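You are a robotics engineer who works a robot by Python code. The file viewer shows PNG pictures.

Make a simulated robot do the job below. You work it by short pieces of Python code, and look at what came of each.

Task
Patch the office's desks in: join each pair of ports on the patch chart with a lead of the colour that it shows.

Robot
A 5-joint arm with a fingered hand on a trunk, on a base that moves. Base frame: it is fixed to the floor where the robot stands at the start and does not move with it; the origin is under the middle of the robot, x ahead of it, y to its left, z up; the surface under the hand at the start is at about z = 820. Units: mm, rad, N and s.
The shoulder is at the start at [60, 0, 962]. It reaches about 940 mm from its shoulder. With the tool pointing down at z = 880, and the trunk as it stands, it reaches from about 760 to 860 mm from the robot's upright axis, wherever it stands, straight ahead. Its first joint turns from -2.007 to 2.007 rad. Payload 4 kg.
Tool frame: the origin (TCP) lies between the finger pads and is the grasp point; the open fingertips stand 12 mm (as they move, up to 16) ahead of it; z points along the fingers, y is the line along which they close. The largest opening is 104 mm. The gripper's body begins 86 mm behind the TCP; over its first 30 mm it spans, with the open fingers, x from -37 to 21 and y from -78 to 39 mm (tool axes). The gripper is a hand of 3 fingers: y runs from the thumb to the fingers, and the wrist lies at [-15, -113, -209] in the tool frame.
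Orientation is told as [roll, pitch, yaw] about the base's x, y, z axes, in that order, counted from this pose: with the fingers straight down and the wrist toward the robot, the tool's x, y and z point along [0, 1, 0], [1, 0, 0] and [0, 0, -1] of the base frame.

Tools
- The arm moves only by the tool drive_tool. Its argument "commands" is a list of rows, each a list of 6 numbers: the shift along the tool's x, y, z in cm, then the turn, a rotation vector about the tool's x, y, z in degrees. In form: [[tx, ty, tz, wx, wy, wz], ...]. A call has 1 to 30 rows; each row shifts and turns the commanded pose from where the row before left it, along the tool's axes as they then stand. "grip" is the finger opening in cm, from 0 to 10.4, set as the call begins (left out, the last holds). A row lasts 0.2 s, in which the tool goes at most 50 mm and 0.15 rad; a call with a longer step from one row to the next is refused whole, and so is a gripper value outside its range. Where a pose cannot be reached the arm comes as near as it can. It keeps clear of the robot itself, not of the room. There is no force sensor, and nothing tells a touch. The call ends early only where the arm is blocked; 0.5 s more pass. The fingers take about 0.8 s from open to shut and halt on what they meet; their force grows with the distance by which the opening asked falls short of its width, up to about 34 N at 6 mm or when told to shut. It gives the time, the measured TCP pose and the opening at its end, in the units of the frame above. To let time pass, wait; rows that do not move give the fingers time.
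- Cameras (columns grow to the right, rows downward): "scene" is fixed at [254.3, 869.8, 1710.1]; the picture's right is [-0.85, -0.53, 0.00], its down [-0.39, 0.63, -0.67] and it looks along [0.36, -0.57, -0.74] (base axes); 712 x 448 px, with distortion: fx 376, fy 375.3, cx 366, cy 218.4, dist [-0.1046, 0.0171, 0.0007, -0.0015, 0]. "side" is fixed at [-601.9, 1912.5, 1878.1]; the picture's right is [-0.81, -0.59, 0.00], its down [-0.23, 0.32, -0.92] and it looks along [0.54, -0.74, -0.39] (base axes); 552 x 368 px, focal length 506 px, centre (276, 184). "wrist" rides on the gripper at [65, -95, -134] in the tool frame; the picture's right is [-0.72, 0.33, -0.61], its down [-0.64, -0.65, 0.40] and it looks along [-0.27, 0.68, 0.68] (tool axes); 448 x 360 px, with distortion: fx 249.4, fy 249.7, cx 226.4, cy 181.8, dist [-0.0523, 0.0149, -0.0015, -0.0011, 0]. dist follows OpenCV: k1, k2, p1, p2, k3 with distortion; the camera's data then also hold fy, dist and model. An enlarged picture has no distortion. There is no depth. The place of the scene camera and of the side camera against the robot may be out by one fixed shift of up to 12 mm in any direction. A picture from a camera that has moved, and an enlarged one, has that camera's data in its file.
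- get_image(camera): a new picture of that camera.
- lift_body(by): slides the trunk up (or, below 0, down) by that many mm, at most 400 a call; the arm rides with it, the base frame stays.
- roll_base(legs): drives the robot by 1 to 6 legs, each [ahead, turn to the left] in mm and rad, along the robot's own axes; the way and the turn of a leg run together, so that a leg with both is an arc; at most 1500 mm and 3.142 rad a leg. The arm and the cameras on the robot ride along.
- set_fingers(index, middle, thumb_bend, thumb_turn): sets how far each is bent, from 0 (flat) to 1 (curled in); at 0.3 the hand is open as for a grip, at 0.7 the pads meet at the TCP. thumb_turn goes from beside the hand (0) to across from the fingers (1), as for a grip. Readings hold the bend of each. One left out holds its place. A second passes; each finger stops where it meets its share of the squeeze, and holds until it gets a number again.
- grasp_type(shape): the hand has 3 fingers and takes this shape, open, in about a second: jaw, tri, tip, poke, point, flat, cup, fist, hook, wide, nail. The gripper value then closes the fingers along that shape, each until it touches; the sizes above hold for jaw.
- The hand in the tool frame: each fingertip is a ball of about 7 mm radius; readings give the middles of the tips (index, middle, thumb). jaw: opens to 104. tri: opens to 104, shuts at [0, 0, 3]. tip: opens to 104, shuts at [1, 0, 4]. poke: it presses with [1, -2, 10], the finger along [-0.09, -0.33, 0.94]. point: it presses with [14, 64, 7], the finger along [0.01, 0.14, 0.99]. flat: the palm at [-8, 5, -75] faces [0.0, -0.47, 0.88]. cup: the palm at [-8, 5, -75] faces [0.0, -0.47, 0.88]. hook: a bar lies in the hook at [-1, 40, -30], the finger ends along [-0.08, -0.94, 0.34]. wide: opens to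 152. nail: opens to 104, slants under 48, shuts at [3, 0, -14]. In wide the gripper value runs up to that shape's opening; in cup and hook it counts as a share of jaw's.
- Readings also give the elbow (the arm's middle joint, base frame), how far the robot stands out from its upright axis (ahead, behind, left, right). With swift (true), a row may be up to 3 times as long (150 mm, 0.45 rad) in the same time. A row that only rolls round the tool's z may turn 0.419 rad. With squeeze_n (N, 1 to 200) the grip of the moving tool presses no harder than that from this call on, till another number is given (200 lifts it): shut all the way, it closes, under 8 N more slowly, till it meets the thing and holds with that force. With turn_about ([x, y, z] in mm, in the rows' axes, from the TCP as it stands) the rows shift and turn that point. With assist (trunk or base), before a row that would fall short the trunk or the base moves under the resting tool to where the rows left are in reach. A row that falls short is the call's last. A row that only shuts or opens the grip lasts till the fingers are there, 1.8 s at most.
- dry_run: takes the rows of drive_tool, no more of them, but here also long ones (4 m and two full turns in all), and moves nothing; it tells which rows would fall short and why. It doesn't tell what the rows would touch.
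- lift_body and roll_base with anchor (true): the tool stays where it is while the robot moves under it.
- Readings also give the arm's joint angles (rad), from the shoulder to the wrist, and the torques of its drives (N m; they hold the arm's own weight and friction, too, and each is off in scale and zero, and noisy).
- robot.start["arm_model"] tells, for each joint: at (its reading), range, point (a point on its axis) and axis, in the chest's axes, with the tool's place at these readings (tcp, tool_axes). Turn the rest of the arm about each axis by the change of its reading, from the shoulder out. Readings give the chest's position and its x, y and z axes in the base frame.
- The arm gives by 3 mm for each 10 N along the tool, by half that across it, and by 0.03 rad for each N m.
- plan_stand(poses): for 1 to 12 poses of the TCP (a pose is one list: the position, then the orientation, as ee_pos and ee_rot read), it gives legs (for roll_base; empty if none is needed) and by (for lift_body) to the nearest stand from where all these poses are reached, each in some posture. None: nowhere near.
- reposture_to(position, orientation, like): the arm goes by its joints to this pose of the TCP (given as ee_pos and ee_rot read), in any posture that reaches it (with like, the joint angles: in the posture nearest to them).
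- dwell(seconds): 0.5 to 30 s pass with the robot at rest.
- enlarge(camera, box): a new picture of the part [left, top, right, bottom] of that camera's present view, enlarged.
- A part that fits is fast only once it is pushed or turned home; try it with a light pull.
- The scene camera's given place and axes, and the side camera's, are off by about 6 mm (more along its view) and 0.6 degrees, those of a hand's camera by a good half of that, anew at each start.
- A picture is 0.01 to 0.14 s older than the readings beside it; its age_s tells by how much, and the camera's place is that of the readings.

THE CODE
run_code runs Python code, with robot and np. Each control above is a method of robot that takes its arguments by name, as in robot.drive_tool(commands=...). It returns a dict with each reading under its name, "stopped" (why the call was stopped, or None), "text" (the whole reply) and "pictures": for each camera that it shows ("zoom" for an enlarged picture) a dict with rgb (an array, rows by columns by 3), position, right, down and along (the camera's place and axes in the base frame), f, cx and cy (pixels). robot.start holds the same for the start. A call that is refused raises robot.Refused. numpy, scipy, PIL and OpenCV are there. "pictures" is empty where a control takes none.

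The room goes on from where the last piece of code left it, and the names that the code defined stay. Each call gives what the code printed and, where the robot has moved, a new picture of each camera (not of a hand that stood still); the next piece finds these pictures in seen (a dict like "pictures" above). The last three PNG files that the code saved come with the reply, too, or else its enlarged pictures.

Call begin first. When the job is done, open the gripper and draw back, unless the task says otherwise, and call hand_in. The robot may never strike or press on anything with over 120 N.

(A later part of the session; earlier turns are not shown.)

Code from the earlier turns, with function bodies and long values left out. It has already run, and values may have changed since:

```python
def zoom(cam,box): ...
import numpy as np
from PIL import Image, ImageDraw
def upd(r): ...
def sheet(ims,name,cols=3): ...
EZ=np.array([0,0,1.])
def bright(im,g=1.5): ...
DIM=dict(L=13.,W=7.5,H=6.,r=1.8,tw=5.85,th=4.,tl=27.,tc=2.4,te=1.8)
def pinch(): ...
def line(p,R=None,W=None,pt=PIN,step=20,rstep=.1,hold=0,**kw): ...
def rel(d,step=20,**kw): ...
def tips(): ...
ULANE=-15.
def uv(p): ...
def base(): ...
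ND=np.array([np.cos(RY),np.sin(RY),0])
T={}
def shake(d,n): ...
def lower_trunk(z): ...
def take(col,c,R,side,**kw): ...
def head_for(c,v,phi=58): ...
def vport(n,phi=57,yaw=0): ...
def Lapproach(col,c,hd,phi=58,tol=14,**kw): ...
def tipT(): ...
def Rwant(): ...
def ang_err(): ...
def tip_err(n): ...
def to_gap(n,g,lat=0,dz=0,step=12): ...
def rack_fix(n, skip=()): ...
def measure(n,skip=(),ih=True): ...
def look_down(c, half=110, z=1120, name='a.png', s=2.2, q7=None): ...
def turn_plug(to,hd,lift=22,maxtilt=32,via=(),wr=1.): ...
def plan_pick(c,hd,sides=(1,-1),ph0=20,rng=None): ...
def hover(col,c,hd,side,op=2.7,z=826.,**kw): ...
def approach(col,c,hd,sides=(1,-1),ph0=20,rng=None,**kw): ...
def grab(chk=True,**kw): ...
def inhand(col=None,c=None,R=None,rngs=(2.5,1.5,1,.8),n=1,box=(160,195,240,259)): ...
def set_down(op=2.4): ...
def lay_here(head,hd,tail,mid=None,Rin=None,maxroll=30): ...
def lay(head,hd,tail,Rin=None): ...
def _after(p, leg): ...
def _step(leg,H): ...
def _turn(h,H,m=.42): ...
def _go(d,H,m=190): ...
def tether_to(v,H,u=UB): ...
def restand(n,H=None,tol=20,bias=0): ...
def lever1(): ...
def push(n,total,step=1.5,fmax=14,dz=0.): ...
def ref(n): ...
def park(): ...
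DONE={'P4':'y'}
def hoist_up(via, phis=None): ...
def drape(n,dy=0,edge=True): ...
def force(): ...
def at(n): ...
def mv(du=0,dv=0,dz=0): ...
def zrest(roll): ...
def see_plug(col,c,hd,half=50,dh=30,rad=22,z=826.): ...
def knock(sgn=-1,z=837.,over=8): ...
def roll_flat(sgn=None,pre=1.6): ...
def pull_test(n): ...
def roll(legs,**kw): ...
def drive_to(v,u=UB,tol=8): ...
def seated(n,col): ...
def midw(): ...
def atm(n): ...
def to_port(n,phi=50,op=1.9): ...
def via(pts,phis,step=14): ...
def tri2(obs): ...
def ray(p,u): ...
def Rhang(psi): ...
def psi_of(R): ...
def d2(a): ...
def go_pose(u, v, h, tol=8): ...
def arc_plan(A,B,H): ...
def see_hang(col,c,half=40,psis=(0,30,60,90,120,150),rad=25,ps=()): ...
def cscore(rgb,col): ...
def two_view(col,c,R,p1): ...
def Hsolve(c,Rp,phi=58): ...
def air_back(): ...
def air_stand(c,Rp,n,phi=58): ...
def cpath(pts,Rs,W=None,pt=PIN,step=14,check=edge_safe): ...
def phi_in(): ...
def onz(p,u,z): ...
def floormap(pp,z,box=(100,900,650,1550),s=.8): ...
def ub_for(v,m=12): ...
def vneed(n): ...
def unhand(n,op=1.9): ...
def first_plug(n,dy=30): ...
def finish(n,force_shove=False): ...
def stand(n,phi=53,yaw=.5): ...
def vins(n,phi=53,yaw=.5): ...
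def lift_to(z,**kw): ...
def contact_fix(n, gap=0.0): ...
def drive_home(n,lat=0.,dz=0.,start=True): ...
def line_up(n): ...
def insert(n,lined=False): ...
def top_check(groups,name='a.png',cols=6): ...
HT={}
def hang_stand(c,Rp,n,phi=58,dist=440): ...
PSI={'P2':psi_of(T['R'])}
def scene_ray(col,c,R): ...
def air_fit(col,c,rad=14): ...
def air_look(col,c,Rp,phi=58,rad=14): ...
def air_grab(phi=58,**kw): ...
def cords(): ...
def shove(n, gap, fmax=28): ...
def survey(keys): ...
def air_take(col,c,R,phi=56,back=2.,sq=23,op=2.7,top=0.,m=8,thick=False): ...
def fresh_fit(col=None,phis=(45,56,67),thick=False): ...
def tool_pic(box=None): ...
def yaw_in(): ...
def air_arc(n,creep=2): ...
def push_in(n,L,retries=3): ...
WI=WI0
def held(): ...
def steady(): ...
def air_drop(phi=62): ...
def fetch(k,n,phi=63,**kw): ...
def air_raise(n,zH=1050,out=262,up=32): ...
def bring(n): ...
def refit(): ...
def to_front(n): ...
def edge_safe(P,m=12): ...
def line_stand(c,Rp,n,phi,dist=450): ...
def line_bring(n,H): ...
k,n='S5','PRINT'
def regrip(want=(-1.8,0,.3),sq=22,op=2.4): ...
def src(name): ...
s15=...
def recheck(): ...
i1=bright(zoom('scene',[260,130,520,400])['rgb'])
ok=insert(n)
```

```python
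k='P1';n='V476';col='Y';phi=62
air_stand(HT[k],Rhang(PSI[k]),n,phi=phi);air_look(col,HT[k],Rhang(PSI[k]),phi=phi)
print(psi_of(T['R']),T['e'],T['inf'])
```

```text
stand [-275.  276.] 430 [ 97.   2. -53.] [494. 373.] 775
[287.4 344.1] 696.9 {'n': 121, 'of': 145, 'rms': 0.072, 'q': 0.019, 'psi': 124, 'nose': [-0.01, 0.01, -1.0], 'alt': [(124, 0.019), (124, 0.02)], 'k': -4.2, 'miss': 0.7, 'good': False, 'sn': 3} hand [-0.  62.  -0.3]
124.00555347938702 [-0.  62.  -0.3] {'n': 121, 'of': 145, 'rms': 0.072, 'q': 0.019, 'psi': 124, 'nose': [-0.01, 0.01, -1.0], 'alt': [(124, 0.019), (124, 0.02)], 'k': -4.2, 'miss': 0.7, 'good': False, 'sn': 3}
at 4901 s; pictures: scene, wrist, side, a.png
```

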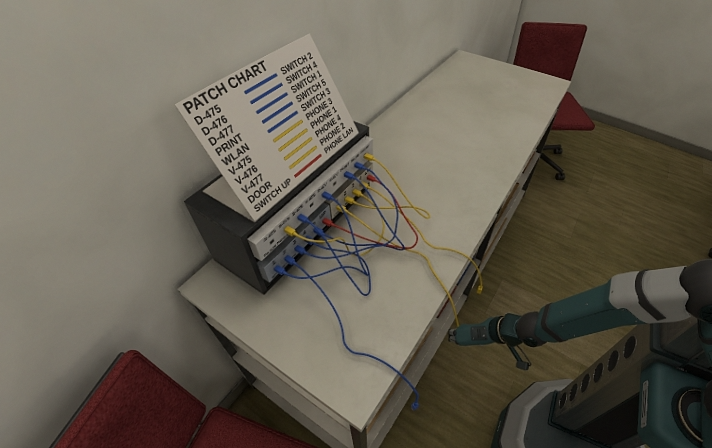

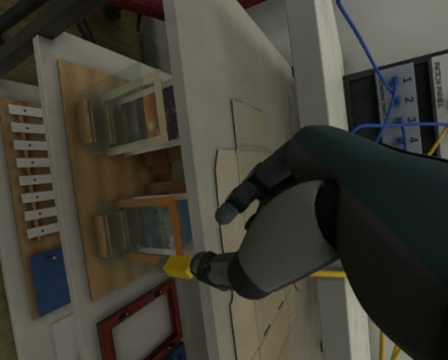

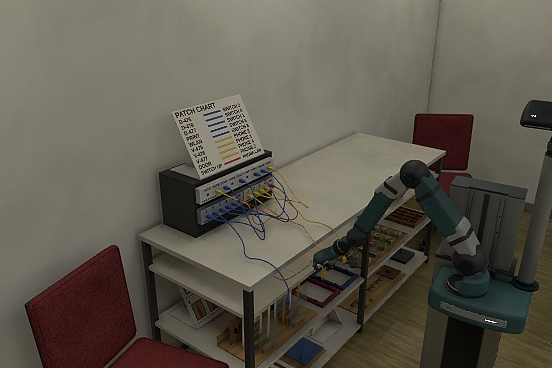

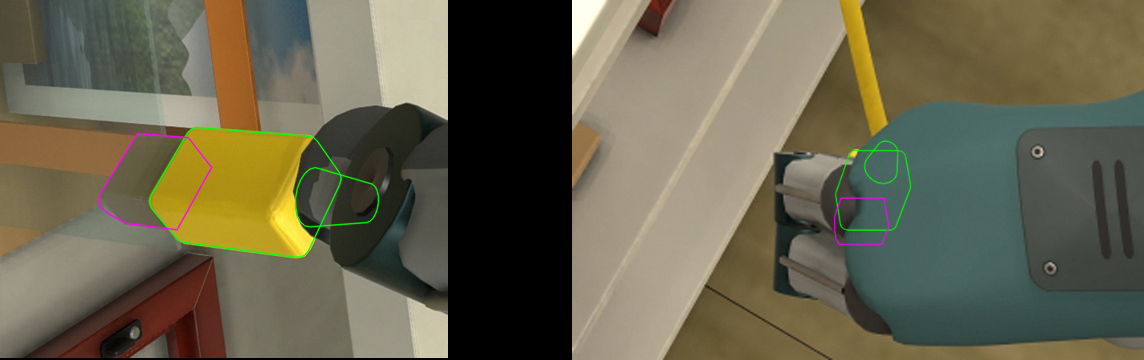

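```python
c0=T['c'].copy();hp0=pinch().copy()
rel(-ND*55+EZ*60);upd(robot.dwell(seconds=.5))
c,R,inf,im,im2=air_fit(col,c0,14);print(np.round(uv(c),1),round(c[2],1),inf,np.round(c-c0,1));sheet([im,im2],'a.png')
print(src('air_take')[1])
```

```text
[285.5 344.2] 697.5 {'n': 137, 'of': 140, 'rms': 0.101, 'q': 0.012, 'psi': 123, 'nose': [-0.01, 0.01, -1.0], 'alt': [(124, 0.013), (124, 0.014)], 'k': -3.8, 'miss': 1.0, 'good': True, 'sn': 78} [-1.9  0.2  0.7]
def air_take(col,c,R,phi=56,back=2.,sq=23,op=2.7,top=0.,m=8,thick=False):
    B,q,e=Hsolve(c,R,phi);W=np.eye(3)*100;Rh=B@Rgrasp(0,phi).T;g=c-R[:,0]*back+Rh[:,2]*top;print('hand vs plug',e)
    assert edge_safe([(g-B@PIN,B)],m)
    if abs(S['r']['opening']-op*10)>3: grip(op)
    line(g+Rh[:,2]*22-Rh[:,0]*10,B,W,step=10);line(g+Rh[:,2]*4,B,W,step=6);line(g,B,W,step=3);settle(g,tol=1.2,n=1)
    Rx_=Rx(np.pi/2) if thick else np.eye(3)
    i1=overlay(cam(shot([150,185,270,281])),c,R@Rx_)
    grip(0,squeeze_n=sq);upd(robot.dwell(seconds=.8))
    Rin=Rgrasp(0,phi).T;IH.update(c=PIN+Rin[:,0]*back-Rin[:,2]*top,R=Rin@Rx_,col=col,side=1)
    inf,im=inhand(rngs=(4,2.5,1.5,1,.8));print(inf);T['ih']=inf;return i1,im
at 4903 s; pictures: scene, wrist, side, a.png
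```

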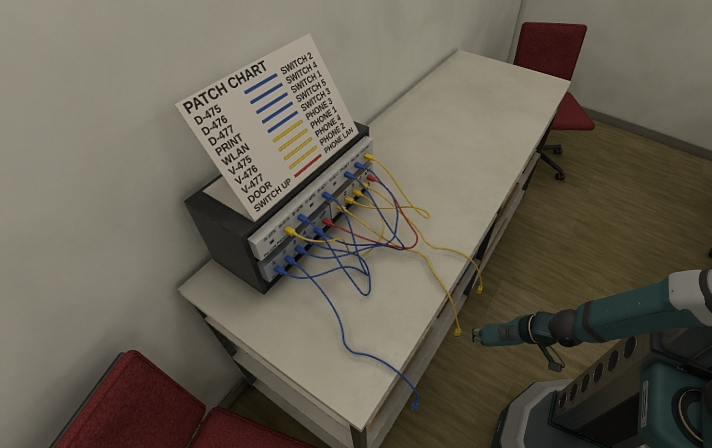

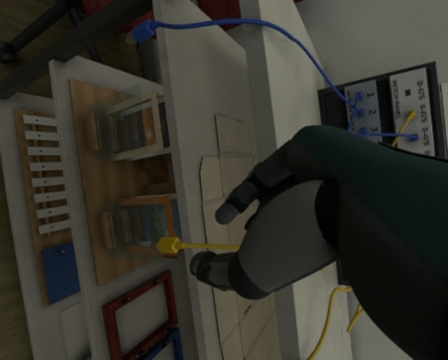

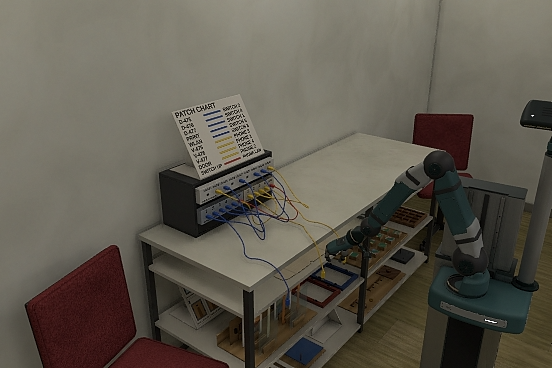

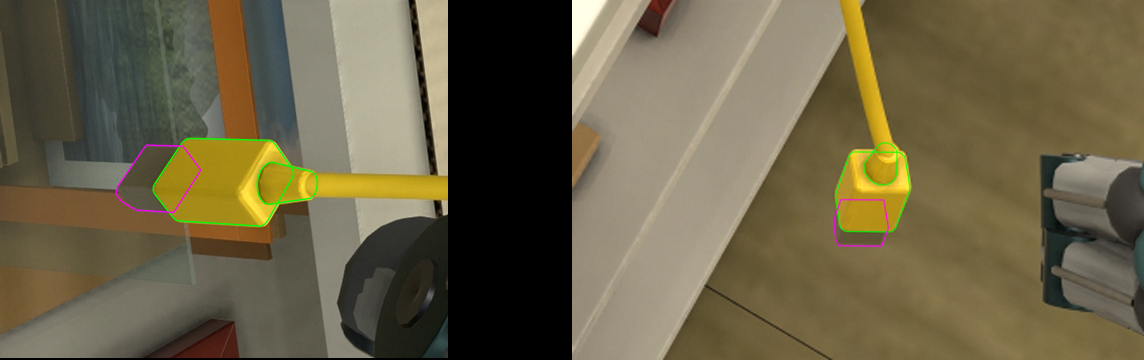

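```python
cm=c*.7+c0*.3
B,q,e=Hsolve(cm,R,phi);T.update(c=cm,R=R,inf=inf,im=im,col=col,e=e);print(e)
line(hp0,B,np.eye(3)*100)
ok=air_grab(phi=phi,sq=22,back=1.5);ok=ok and steady();print('steady',ok,tips())
```

```text
[ 0.  62.   0.3]
hand vs plug [ 0.  62.   0.2]
{'n': 75, 'of': 148, 'rms': 0.096, 'yaw': 6.7, 'phi': 61.0, 'roll': 0.0, 'pinch': [0.6, -0.2, -1.5], 'tips': 23.7}
held True
{'n': 76, 'of': 148, 'rms': 0.111, 'yaw': 6.5, 'phi': 61.2, 'roll': -0.2, 'pinch': [0.7, -0.2, -1.5], 'tips': 23.7}
{'n': 71, 'of': 148, 'rms': 0.111, 'yaw': 6.1, 'phi': 60.8, 'roll': 0.9, 'pinch': [1.4, -0.1, -1.6], 'tips': 24.2}
steady True [[  3.   11.1   4.1]
 [ -8.7  -1.3 -58.6]
 [  0.  -12.9   3.6]]
at 4911 s; pictures: scene, wrist, side, a.png
```

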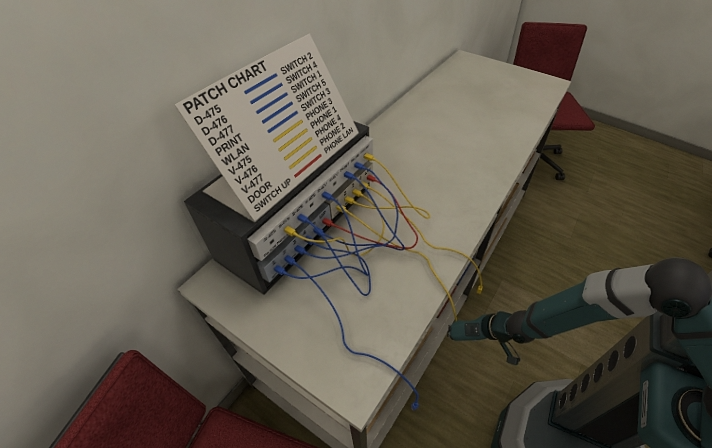

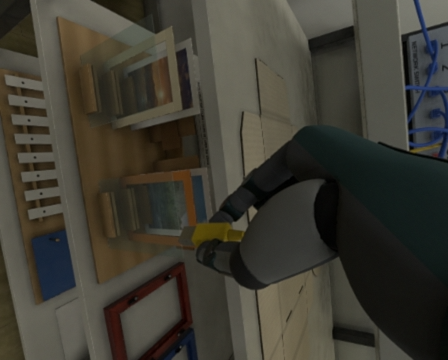

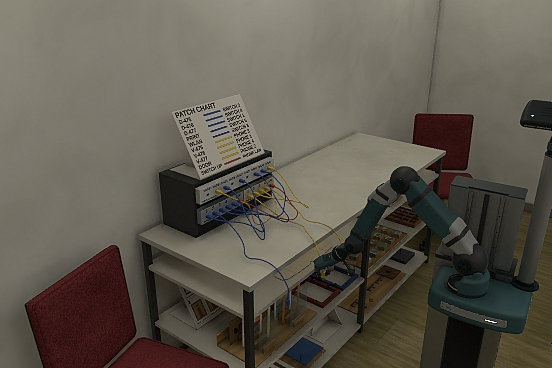

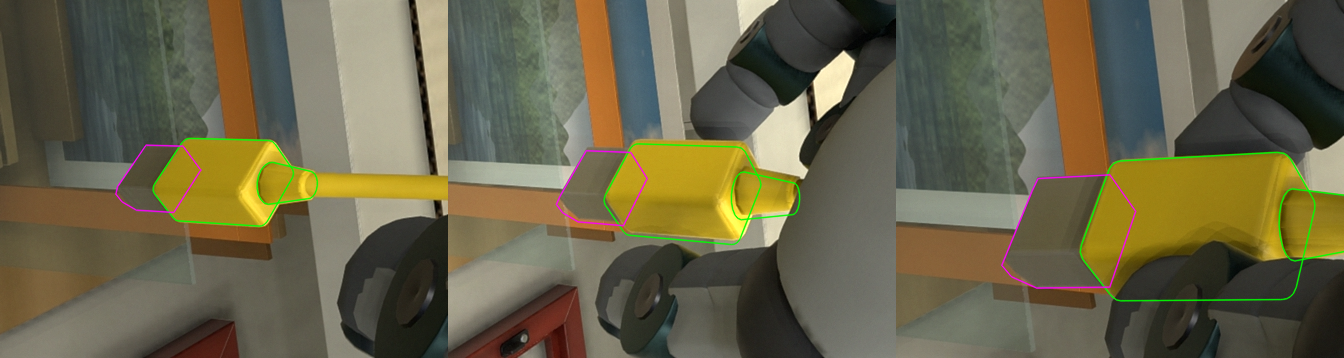

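```python
air_raise(n);ok=refit();print(ok);sheet([bright(zoom('scene',[260,130,520,400])['rgb']),T['im4']],'c.png',2)
```

```text
H [529. 377.] C [529. 377.] r 811 plug [ 43.7 -31.9  -6. ]
{'n': 76, 'of': 148, 'rms': 0.121, 'yaw': 7.8, 'phi': 63.7, 'roll': -1.4, 'pinch': [0.3, -0.1, -0.7], 'tips': 22.8}
True
at 4921 s; pictures: scene, wrist, side, c.png
```

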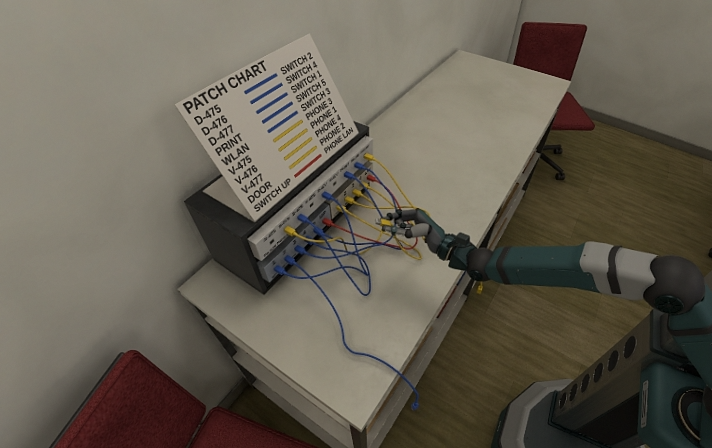

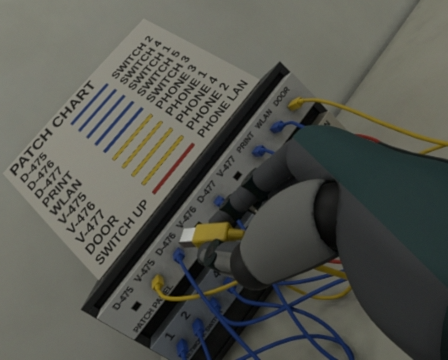

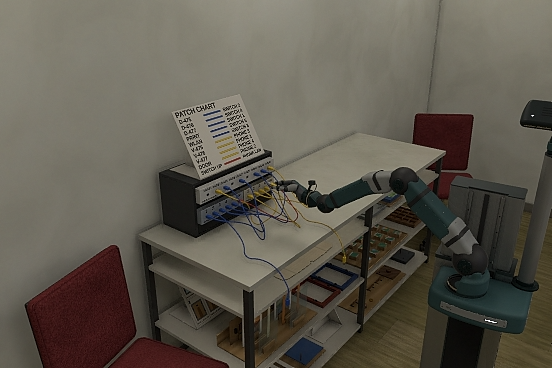

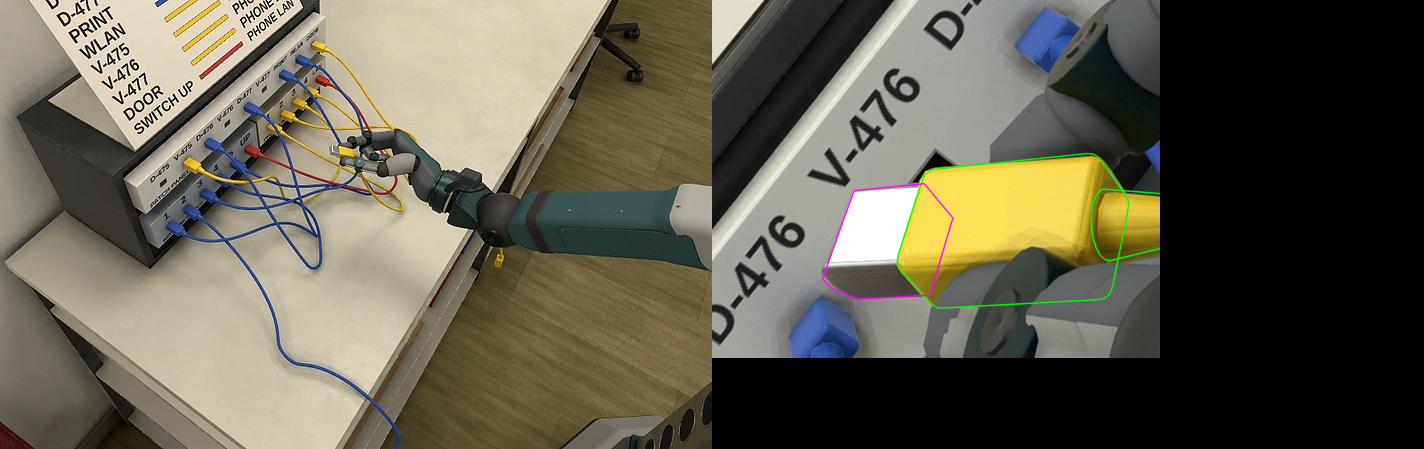

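```python
air_arc(n,creep=3);to_front(n);print(refit(),np.round(vneed(n)));sheet([bright(zoom('scene',[260,130,520,400])['rgb']),T['im4']],'c.png',2)
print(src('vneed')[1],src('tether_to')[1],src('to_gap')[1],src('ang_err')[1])
```

```text
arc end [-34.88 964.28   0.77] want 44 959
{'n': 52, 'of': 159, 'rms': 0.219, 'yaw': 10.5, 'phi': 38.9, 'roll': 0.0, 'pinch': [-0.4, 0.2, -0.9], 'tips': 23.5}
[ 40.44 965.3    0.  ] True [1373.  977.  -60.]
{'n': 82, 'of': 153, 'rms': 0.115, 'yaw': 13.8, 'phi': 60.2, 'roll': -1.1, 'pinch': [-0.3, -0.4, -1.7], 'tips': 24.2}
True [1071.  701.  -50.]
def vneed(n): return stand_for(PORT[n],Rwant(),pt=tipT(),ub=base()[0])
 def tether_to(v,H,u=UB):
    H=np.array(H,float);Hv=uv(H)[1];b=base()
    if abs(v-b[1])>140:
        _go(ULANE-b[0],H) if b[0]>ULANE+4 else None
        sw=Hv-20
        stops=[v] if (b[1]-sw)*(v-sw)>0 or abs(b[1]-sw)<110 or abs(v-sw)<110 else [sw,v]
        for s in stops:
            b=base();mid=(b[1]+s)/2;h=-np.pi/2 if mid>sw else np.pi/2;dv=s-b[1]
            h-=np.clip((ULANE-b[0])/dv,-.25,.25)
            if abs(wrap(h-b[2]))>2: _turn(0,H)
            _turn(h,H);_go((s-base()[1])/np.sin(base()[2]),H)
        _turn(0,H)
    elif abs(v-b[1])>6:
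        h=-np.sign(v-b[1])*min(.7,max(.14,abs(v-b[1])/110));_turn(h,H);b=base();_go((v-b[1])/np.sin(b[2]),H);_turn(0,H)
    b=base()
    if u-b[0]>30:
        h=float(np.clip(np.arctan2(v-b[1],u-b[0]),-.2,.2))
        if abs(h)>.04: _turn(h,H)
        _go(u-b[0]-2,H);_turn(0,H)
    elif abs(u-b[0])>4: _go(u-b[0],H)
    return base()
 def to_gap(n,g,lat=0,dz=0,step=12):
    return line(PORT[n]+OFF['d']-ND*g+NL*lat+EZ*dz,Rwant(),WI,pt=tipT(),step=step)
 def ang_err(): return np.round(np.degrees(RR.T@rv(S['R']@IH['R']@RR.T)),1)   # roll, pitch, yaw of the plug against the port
at 4944 s; pictures: scene, wrist, side, c.png
```

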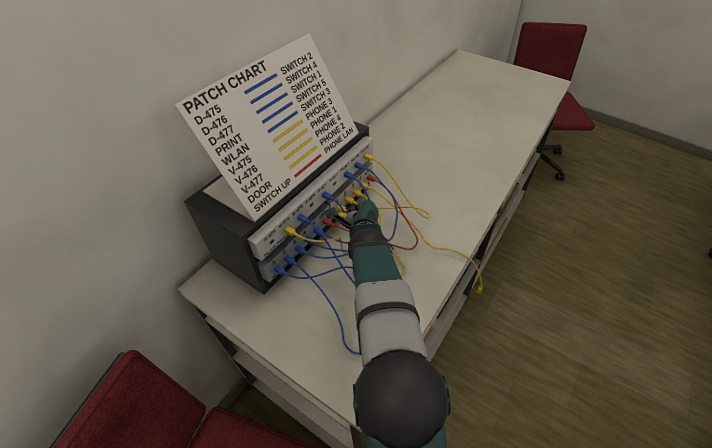

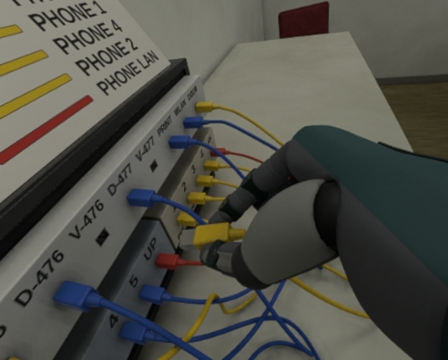

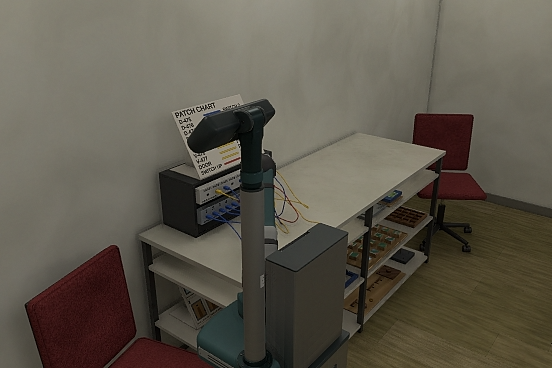

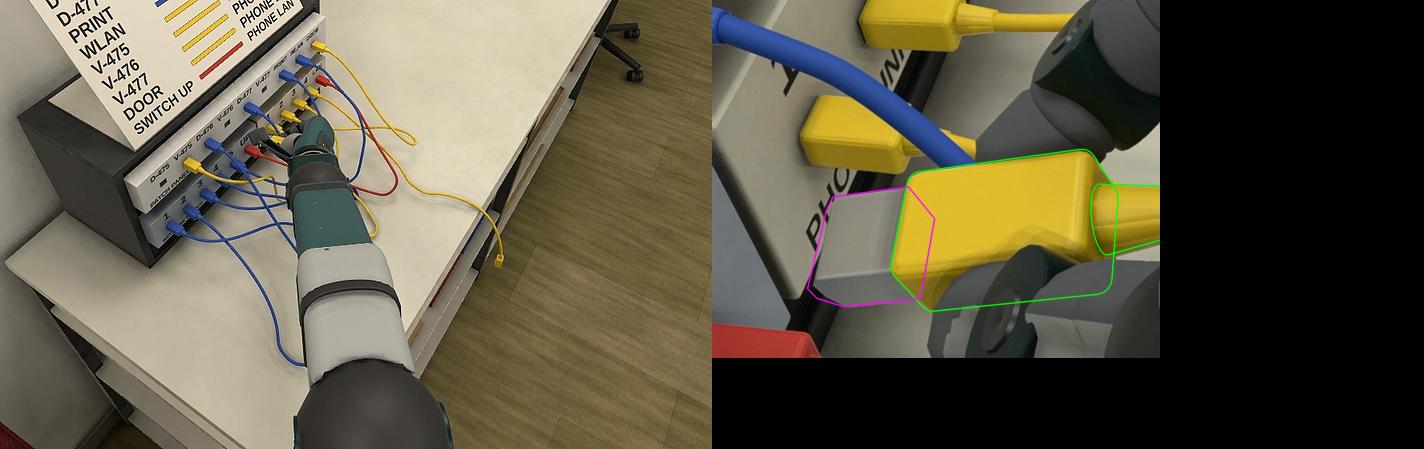

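```python
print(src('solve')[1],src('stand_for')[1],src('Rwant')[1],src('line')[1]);print(WI, base(), ang_err(), tips())
upd(robot.dwell(seconds=1.5));refit();print(ub_for(1000),ub_for(1030),ub_for(1060))
```

```text
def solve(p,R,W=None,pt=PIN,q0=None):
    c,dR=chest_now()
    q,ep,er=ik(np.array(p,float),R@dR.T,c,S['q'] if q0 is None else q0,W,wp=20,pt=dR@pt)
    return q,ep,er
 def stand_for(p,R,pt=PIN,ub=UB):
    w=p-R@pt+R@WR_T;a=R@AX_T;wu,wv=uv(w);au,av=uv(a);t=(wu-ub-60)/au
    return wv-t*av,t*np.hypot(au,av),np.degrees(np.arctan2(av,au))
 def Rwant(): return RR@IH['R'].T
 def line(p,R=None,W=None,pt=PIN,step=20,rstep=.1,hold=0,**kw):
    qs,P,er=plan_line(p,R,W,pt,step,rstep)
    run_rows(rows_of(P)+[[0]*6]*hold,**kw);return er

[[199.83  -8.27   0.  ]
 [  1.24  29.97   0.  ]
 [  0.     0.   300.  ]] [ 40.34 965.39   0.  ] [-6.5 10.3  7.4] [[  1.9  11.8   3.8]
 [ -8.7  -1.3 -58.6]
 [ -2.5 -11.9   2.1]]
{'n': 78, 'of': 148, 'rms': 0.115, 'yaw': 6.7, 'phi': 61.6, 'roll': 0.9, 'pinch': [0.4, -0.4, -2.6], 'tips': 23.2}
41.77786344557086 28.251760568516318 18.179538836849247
at 4946 s; pictures: scene, wrist, side, 4322_zoom.png, 4323_zoom.png
```

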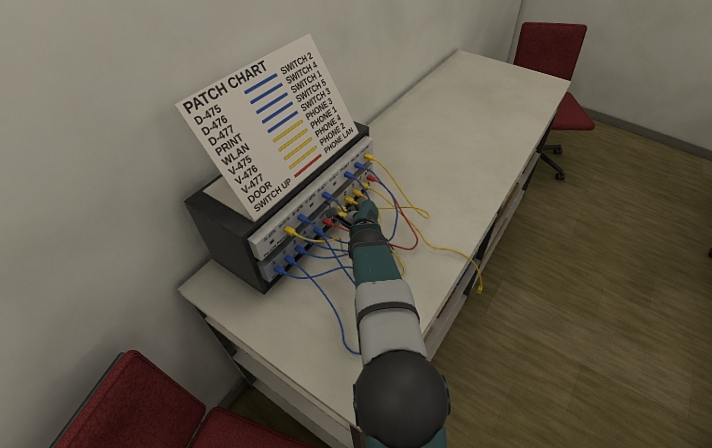

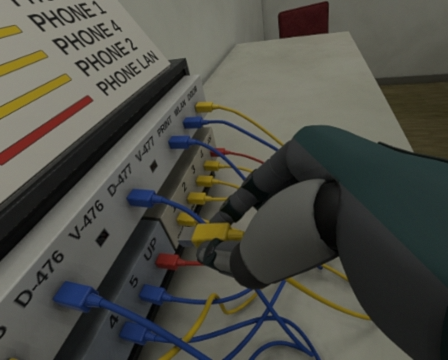

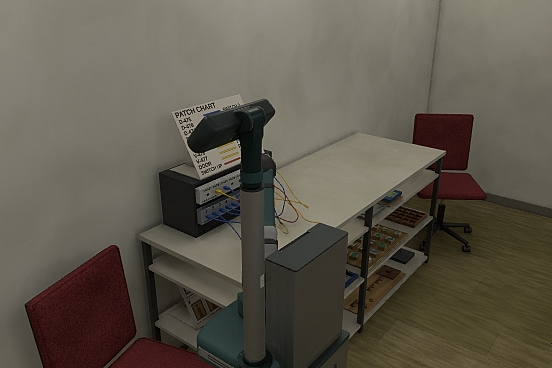

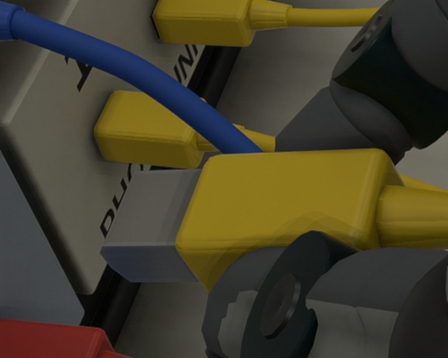

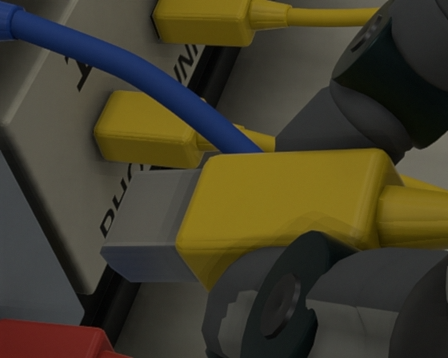

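```python
for i in range(3):
    upd(robot.dwell(seconds=.5));refit();print(np.round(tips()[[0,2]].ravel(),1))
print(ang_err(),np.round(vneed(n)))
```

```text
{'n': 78, 'of': 148, 'rms': 0.117, 'yaw': 6.7, 'phi': 61.5, 'roll': 0.7, 'pinch': [0.4, -0.4, -2.6], 'tips': 23.2}
[  1.   11.    4.3  -0.3 -12.1   2.5]
{'n': 78, 'of': 148, 'rms': 0.115, 'yaw': 6.8, 'phi': 61.4, 'roll': 0.8, 'pinch': [0.3, -0.3, -2.6], 'tips': 23.2}
[  1.   11.    4.3  -0.3 -12.1   2.5]
{'n': 79, 'of': 148, 'rms': 0.117, 'yaw': 8.4, 'phi': 61.1, 'roll': 0.8, 'pinch': [0.2, -0.4, -2.7], 'tips': 22.5}
[  1.   11.    4.3  -1.8 -11.3   3.4]
[-2.3 11.2  2.3] [990. 636. -47.]
at 4947 s; pictures: scene, wrist, side, 4330_zoom.png, 4332_zoom.png, 4333_zoom.png
```

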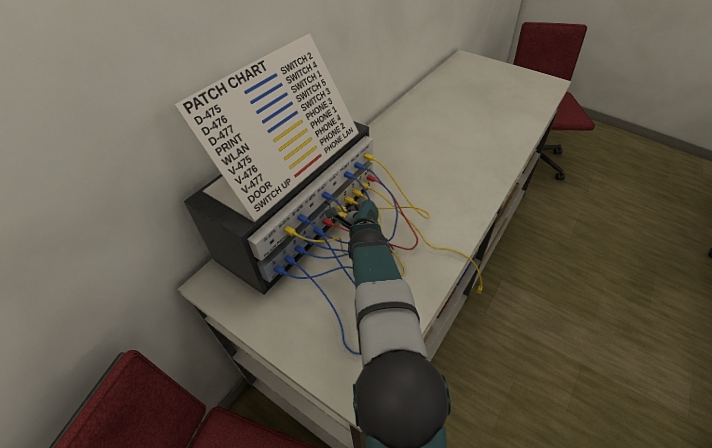

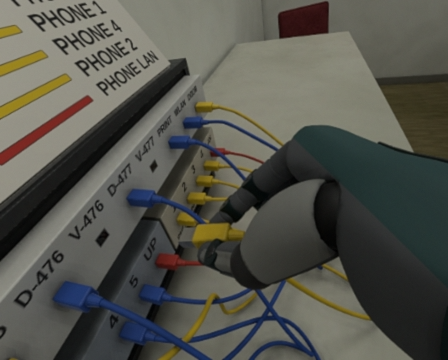

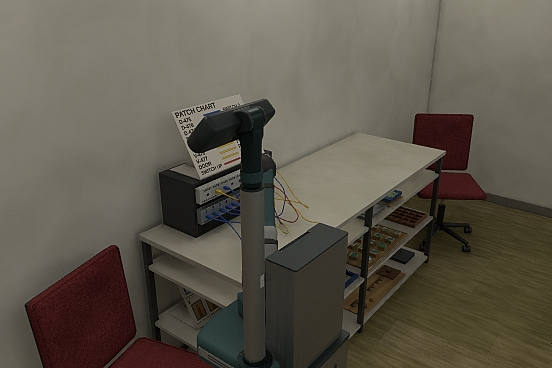

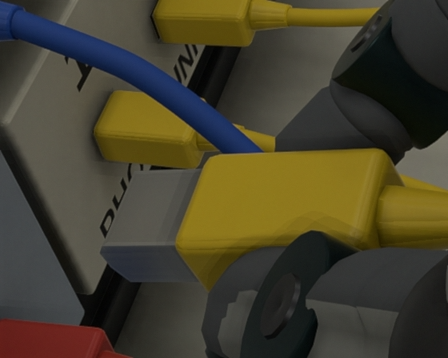

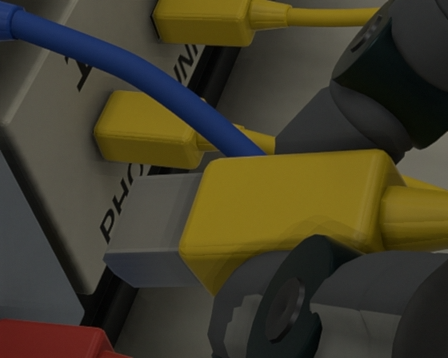

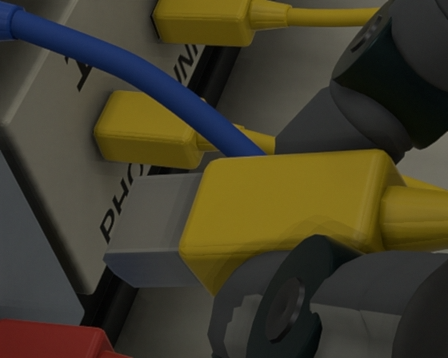

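```python
e=line_up(n);print(ang_err(),T['lu'],held())
```

```text
V476 tip [-42.44   0.7   -3.05] ang [-0.6  3.  -0.5] off [ 0.  -0.5  0.5] ['V476'] [79, 0.096, 7.8, 61.6, 0.1, [0.1, -0.4, -2.4]]
V476 tip [-17.05   1.09   1.57] ang [-0.5  1.9 -0. ] off [-0.2 -1.  -0.2] ['V476'] [62, 0.088, 7.7, 62.2, -0.6, [0.3, -0.6, -2.9]]
V476 tip [-11.22  -0.96   0.23] ang [ 0.3  1.1 -1. ] off [0.1 0.4 0.2] ['V476'] [58, 0.101, 6.7, 62.2, -0.2, [0.3, -0.5, -2.7]]
V476 tip [-11.48  -0.93   0.13] ang [ 0.1  1.2 -1. ] off [0.1 0.5 0.1] ['V476'] [58, 0.105, 6.6, 62.4, -0.3, [0.3, -0.5, -2.7]]
[ 0.1  1.2 -1. ] [-0.31  0.04] True
at 4951 s; pictures: scene, wrist, side, b.png
```

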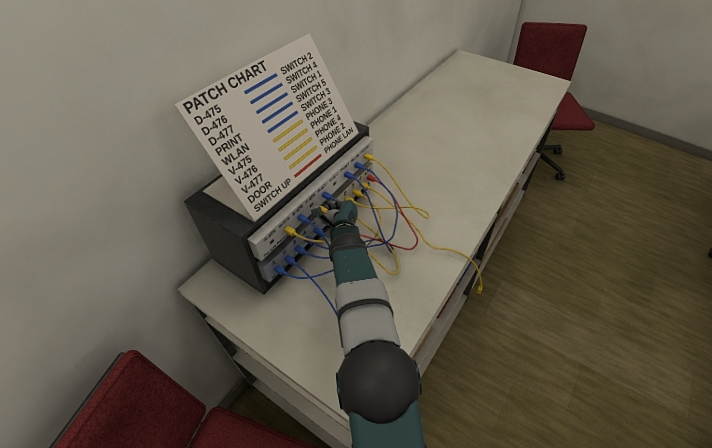

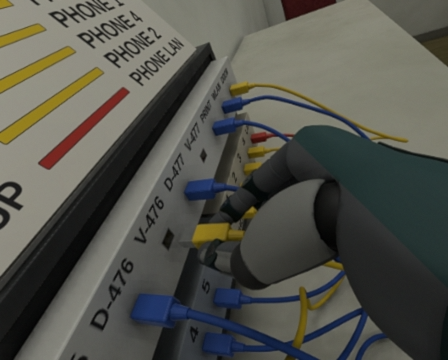

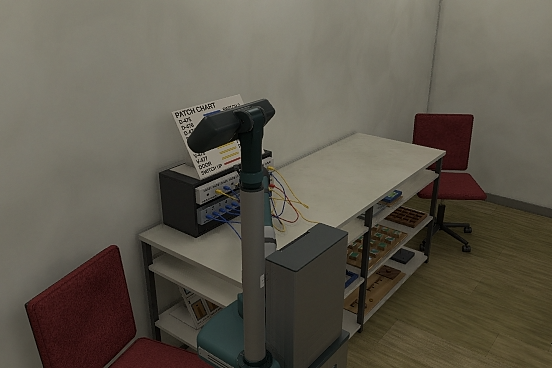

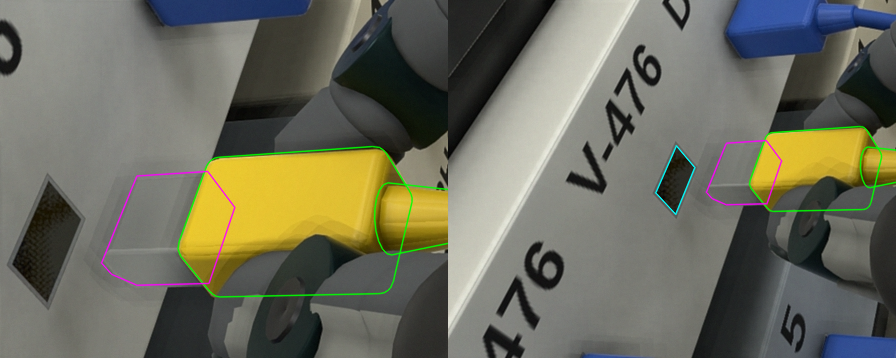

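```python
mv(-e[0]-3.,.6,-T['lu'][1])
ok=insert(n,lined=True);print(ok,list(DONE))
```

```text
-27.2/1.4/-2.9:1 -26.1/0.8/-1.1:0 -23.8/0.3/-0.2:1 -23.9/0.6/-1.0:2 -21.8/-0.7/-1.5:3 -22.4/-0.6/-1.8:4 -21.9/-0.2/-1.8:6 -20.9/-0.8/-1.6:5 -20.1/-2.2/-1.2:8 -20.0/-1.7/-1.6:9 -18.4/-1.2/-1.8:9 -17.9/-1.1/-1.8:11 -16.3/0.5/-2.1:13 -16.6/-2.0/-1.9:14 -12.5/0.3/-0.8:11 -12.5/0.2/-0.7:12 -12.1/0.1/-0.9:15 | full -12.4
pull -4.8 N moved -0.6
V476 gap 2.3 [ 0.8 -0.4] [ 1.1 -0.5  0.2] {'n': 103, 'of': 152, 'rms': 0.303} []
-37.0/1.9/2.8:0 -36.1/0.5/1.6:2 -36.0/0.2/1.2:5 -32.9/-0.8/-1.0:3 -32.1/0.2/-0.3:5 -31.1/-1.1/-0.4:7 -30.9/-0.9/-0.4:9 -31.4/0.5/0.3:11 -30.9/0.1/-0.1:12 -30.8/-1.6/0.2:14 -30.4/-1.4/0.3:16 -29.4/-0.9/0.1:19 19.0
V476 gap -0.4 [ 0.9 -0.5] [ 0.6 -0.8  0.2] {'n': 115, 'of': 154, 'rms': 0.294} []
True ['P4', 'P3', 'P2', 'P1', 'UP', 'LAN', 'S5', 'S4', 'S3', 'S2', 'S1', 'DOOR', 'V475', 'WLAN', 'D477', 'D476', 'PRINT', 'V476']
at 4993 s; pictures: scene, wrist, side, b.png
```

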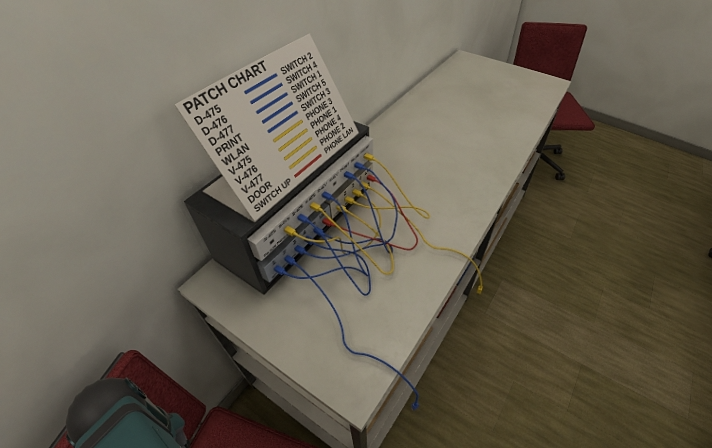

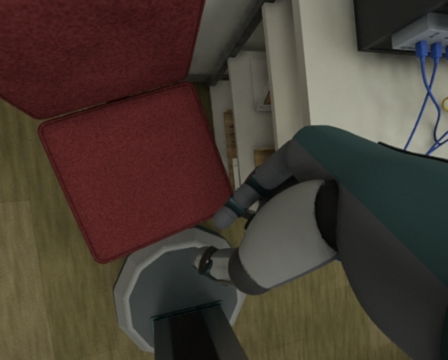

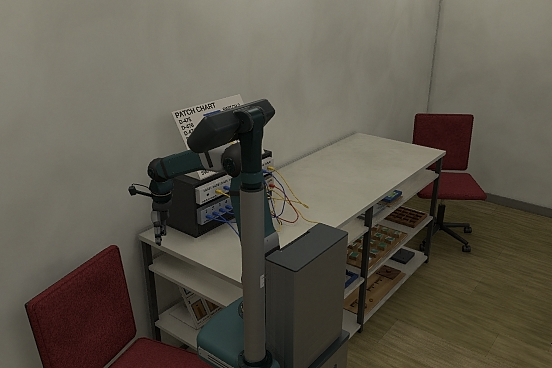

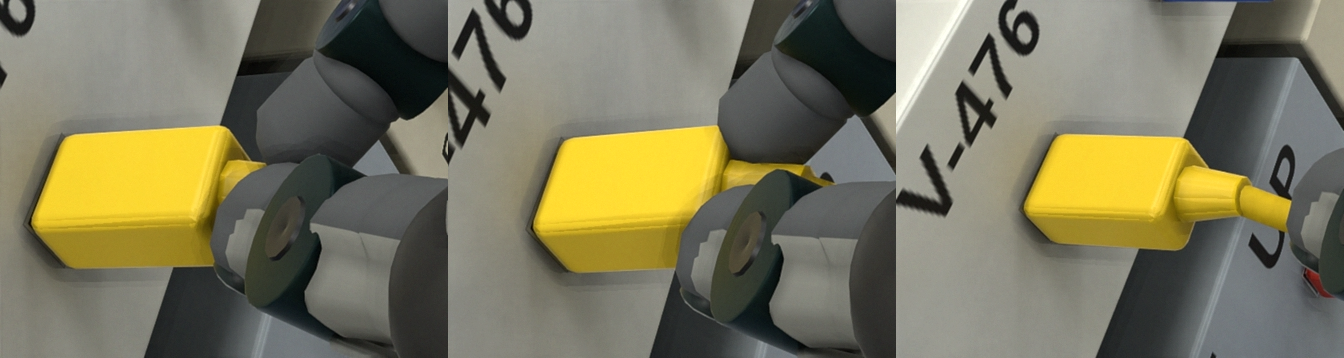

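```python
roll([[-200,0]]);cords()
k='P4';n='V477';col='Y'
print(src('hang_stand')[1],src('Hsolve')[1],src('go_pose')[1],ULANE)
for psi in (180,187,195):
  for phi in (56,58,62):
    for dist in range(430,640,15):
        A,h,be,C,dl,r=hang_stand(HT[k],Rhang(psi),n,phi,dist)
        if A[0]<-55: break
    print(psi,phi,np.round(A),dist,np.round(np.degrees([h,be,dl,h-be])),np.round(C),round(r))
```

```text
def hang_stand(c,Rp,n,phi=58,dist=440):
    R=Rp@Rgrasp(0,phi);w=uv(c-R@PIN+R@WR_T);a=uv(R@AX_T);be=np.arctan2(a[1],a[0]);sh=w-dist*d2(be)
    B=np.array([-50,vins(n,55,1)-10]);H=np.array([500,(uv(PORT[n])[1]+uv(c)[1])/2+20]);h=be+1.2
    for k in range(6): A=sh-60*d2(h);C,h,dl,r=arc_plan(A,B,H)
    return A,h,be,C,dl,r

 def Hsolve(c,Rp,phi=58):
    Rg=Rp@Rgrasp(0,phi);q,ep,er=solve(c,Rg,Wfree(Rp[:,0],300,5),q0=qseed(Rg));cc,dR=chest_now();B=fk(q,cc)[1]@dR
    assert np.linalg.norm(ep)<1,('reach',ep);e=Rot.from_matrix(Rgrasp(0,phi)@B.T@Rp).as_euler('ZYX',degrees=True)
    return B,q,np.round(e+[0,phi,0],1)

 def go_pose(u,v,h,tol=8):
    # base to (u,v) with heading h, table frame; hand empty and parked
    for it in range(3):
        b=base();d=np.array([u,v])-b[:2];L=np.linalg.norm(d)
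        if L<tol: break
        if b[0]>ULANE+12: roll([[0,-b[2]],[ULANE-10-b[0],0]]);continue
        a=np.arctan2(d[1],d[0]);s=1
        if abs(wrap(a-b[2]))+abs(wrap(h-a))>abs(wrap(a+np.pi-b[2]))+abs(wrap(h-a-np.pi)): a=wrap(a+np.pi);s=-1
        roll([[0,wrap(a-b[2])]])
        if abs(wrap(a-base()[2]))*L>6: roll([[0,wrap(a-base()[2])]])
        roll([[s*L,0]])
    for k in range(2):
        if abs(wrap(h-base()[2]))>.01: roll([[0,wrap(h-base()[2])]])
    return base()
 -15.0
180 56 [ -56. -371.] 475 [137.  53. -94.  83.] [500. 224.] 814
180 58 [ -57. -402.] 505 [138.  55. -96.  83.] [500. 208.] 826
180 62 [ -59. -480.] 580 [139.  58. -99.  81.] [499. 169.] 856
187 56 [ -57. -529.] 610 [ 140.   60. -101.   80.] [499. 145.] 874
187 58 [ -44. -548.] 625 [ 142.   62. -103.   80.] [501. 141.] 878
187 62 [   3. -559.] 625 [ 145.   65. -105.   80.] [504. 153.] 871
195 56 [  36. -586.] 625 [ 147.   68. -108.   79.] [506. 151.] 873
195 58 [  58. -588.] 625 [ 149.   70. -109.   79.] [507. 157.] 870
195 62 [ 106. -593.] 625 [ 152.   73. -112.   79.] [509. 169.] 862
at 4995 s; pictures: scene, wrist, side, c.png
```

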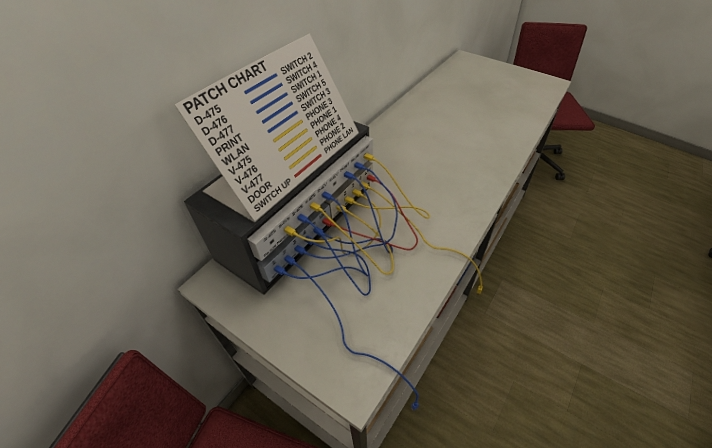

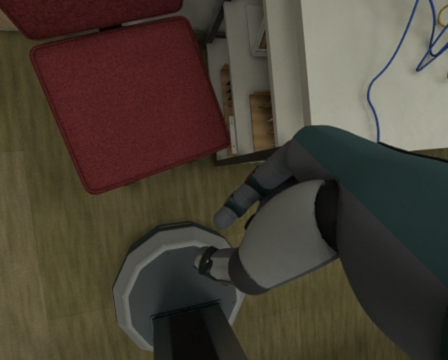

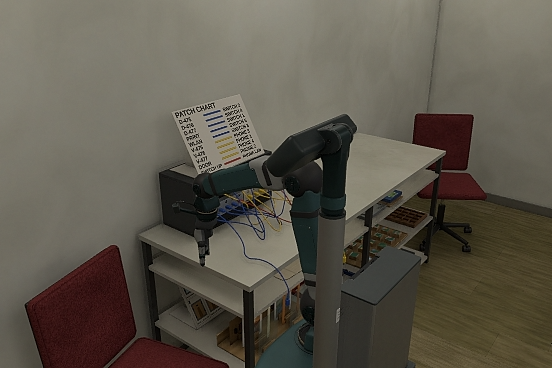

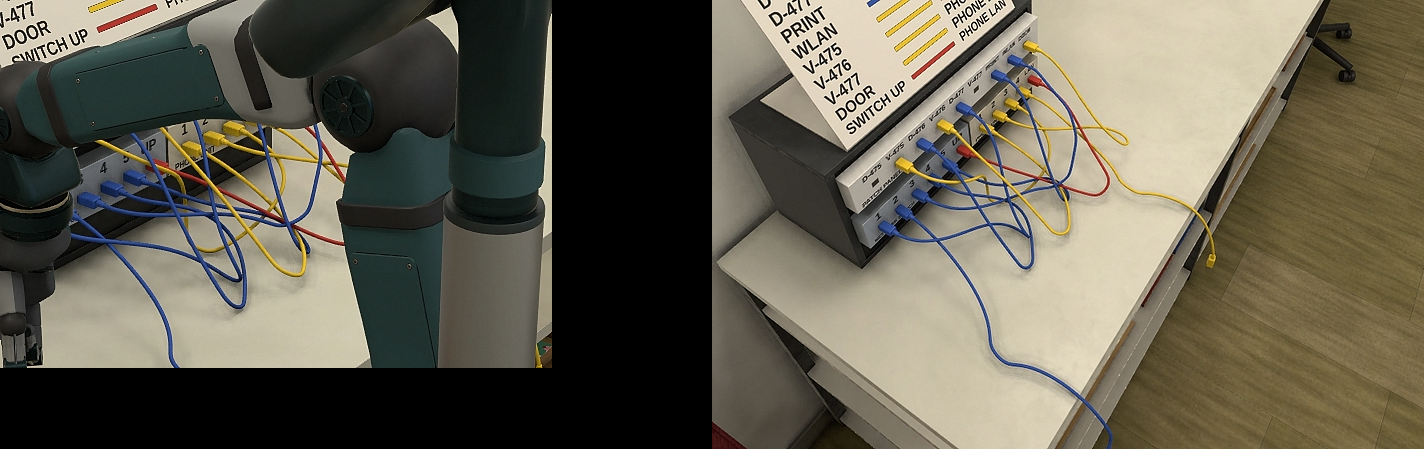

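```python
phi=57
air_stand(HT[k],Rhang(188.5),n,phi=phi);air_look(col,HT[k],Rhang(190),phi=phi)
print(psi_of(T['R']),T['e'],T['inf'],base())
```

```text
stand [ -36. -554.] 625 [ 142.   63. -103.] [501. 141.] 878
[290.2 166.6] 683.5 {'n': 143, 'of': 146, 'rms': 0.089, 'q': 0.01, 'psi': 193, 'nose': [-0.01, 0.0, -1.0], 'alt': [(13, 0.01), (10, 0.018)], 'k': -0.3, 'miss': 0.9, 'good': True, 'sn': 83} hand [-0.  57.  -5.2]
193.3862616098857 [-0.  57.  -5.2] {'n': 143, 'of': 146, 'rms': 0.089, 'q': 0.01, 'psi': 193, 'nose': [-0.01, 0.0, -1.0], 'alt': [(13, 0.01), (10, 0.018)], 'k': -0.3, 'miss': 0.9, 'good': True, 'sn': 83} [ -35.15 -553.73    2.49]
at 5031 s; pictures: scene, wrist, side, a.png
```

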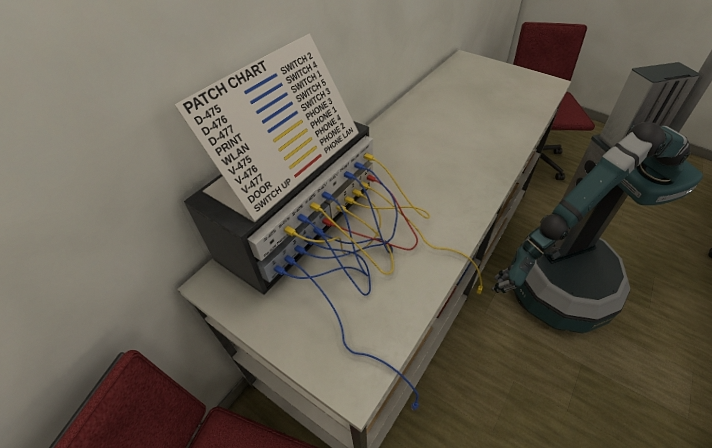

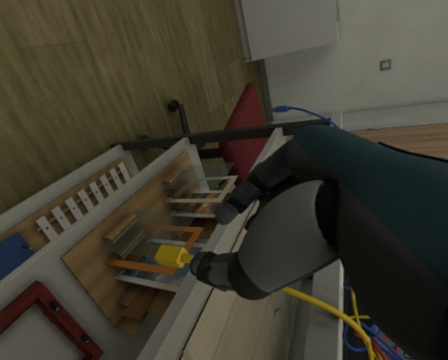

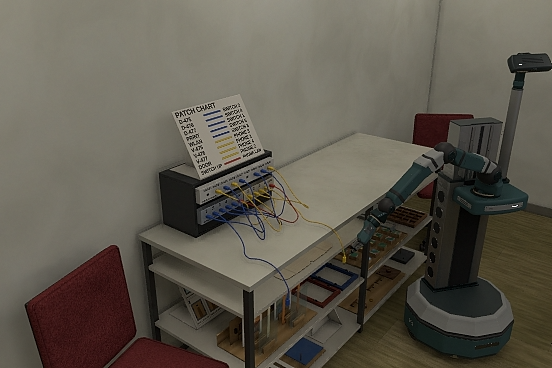

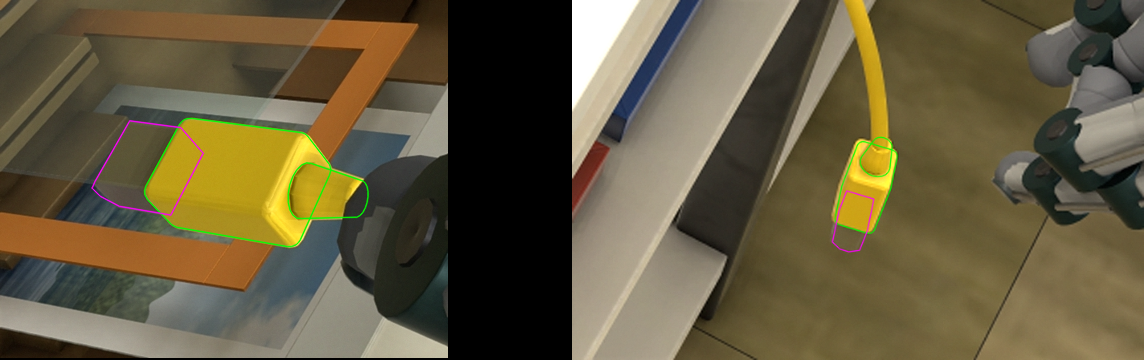

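```python
HT[k]=T['c'];PSI[k]=psi_of(T['R'])
ok=air_grab(phi=phi,sq=22,back=2.);ok=ok and steady();print('steady',ok,tips())
```

```text
hand vs plug [-0.  57.  -5.2]
{'n': 81, 'of': 150, 'rms': 0.106, 'yaw': 4.9, 'phi': 54.6, 'roll': -1.4, 'pinch': [-2.0, -0.3, -2.0], 'tips': 24.6}
held True
{'n': 80, 'of': 150, 'rms': 0.113, 'yaw': 4.8, 'phi': 54.7, 'roll': -1.6, 'pinch': [-2.0, -0.3, -2.1], 'tips': 24.6}
{'n': 79, 'of': 150, 'rms': 0.112, 'yaw': 4.7, 'phi': 54.8, 'roll': -1.2, 'pinch': [-2.1, -0.5, -1.9], 'tips': 23.9}
steady True [[  1.4  11.4   3.5]
 [ -8.7  -1.8 -58.4]
 [  0.5 -12.5   2.6]]
at 5038 s; pictures: scene, wrist, side, a.png
```

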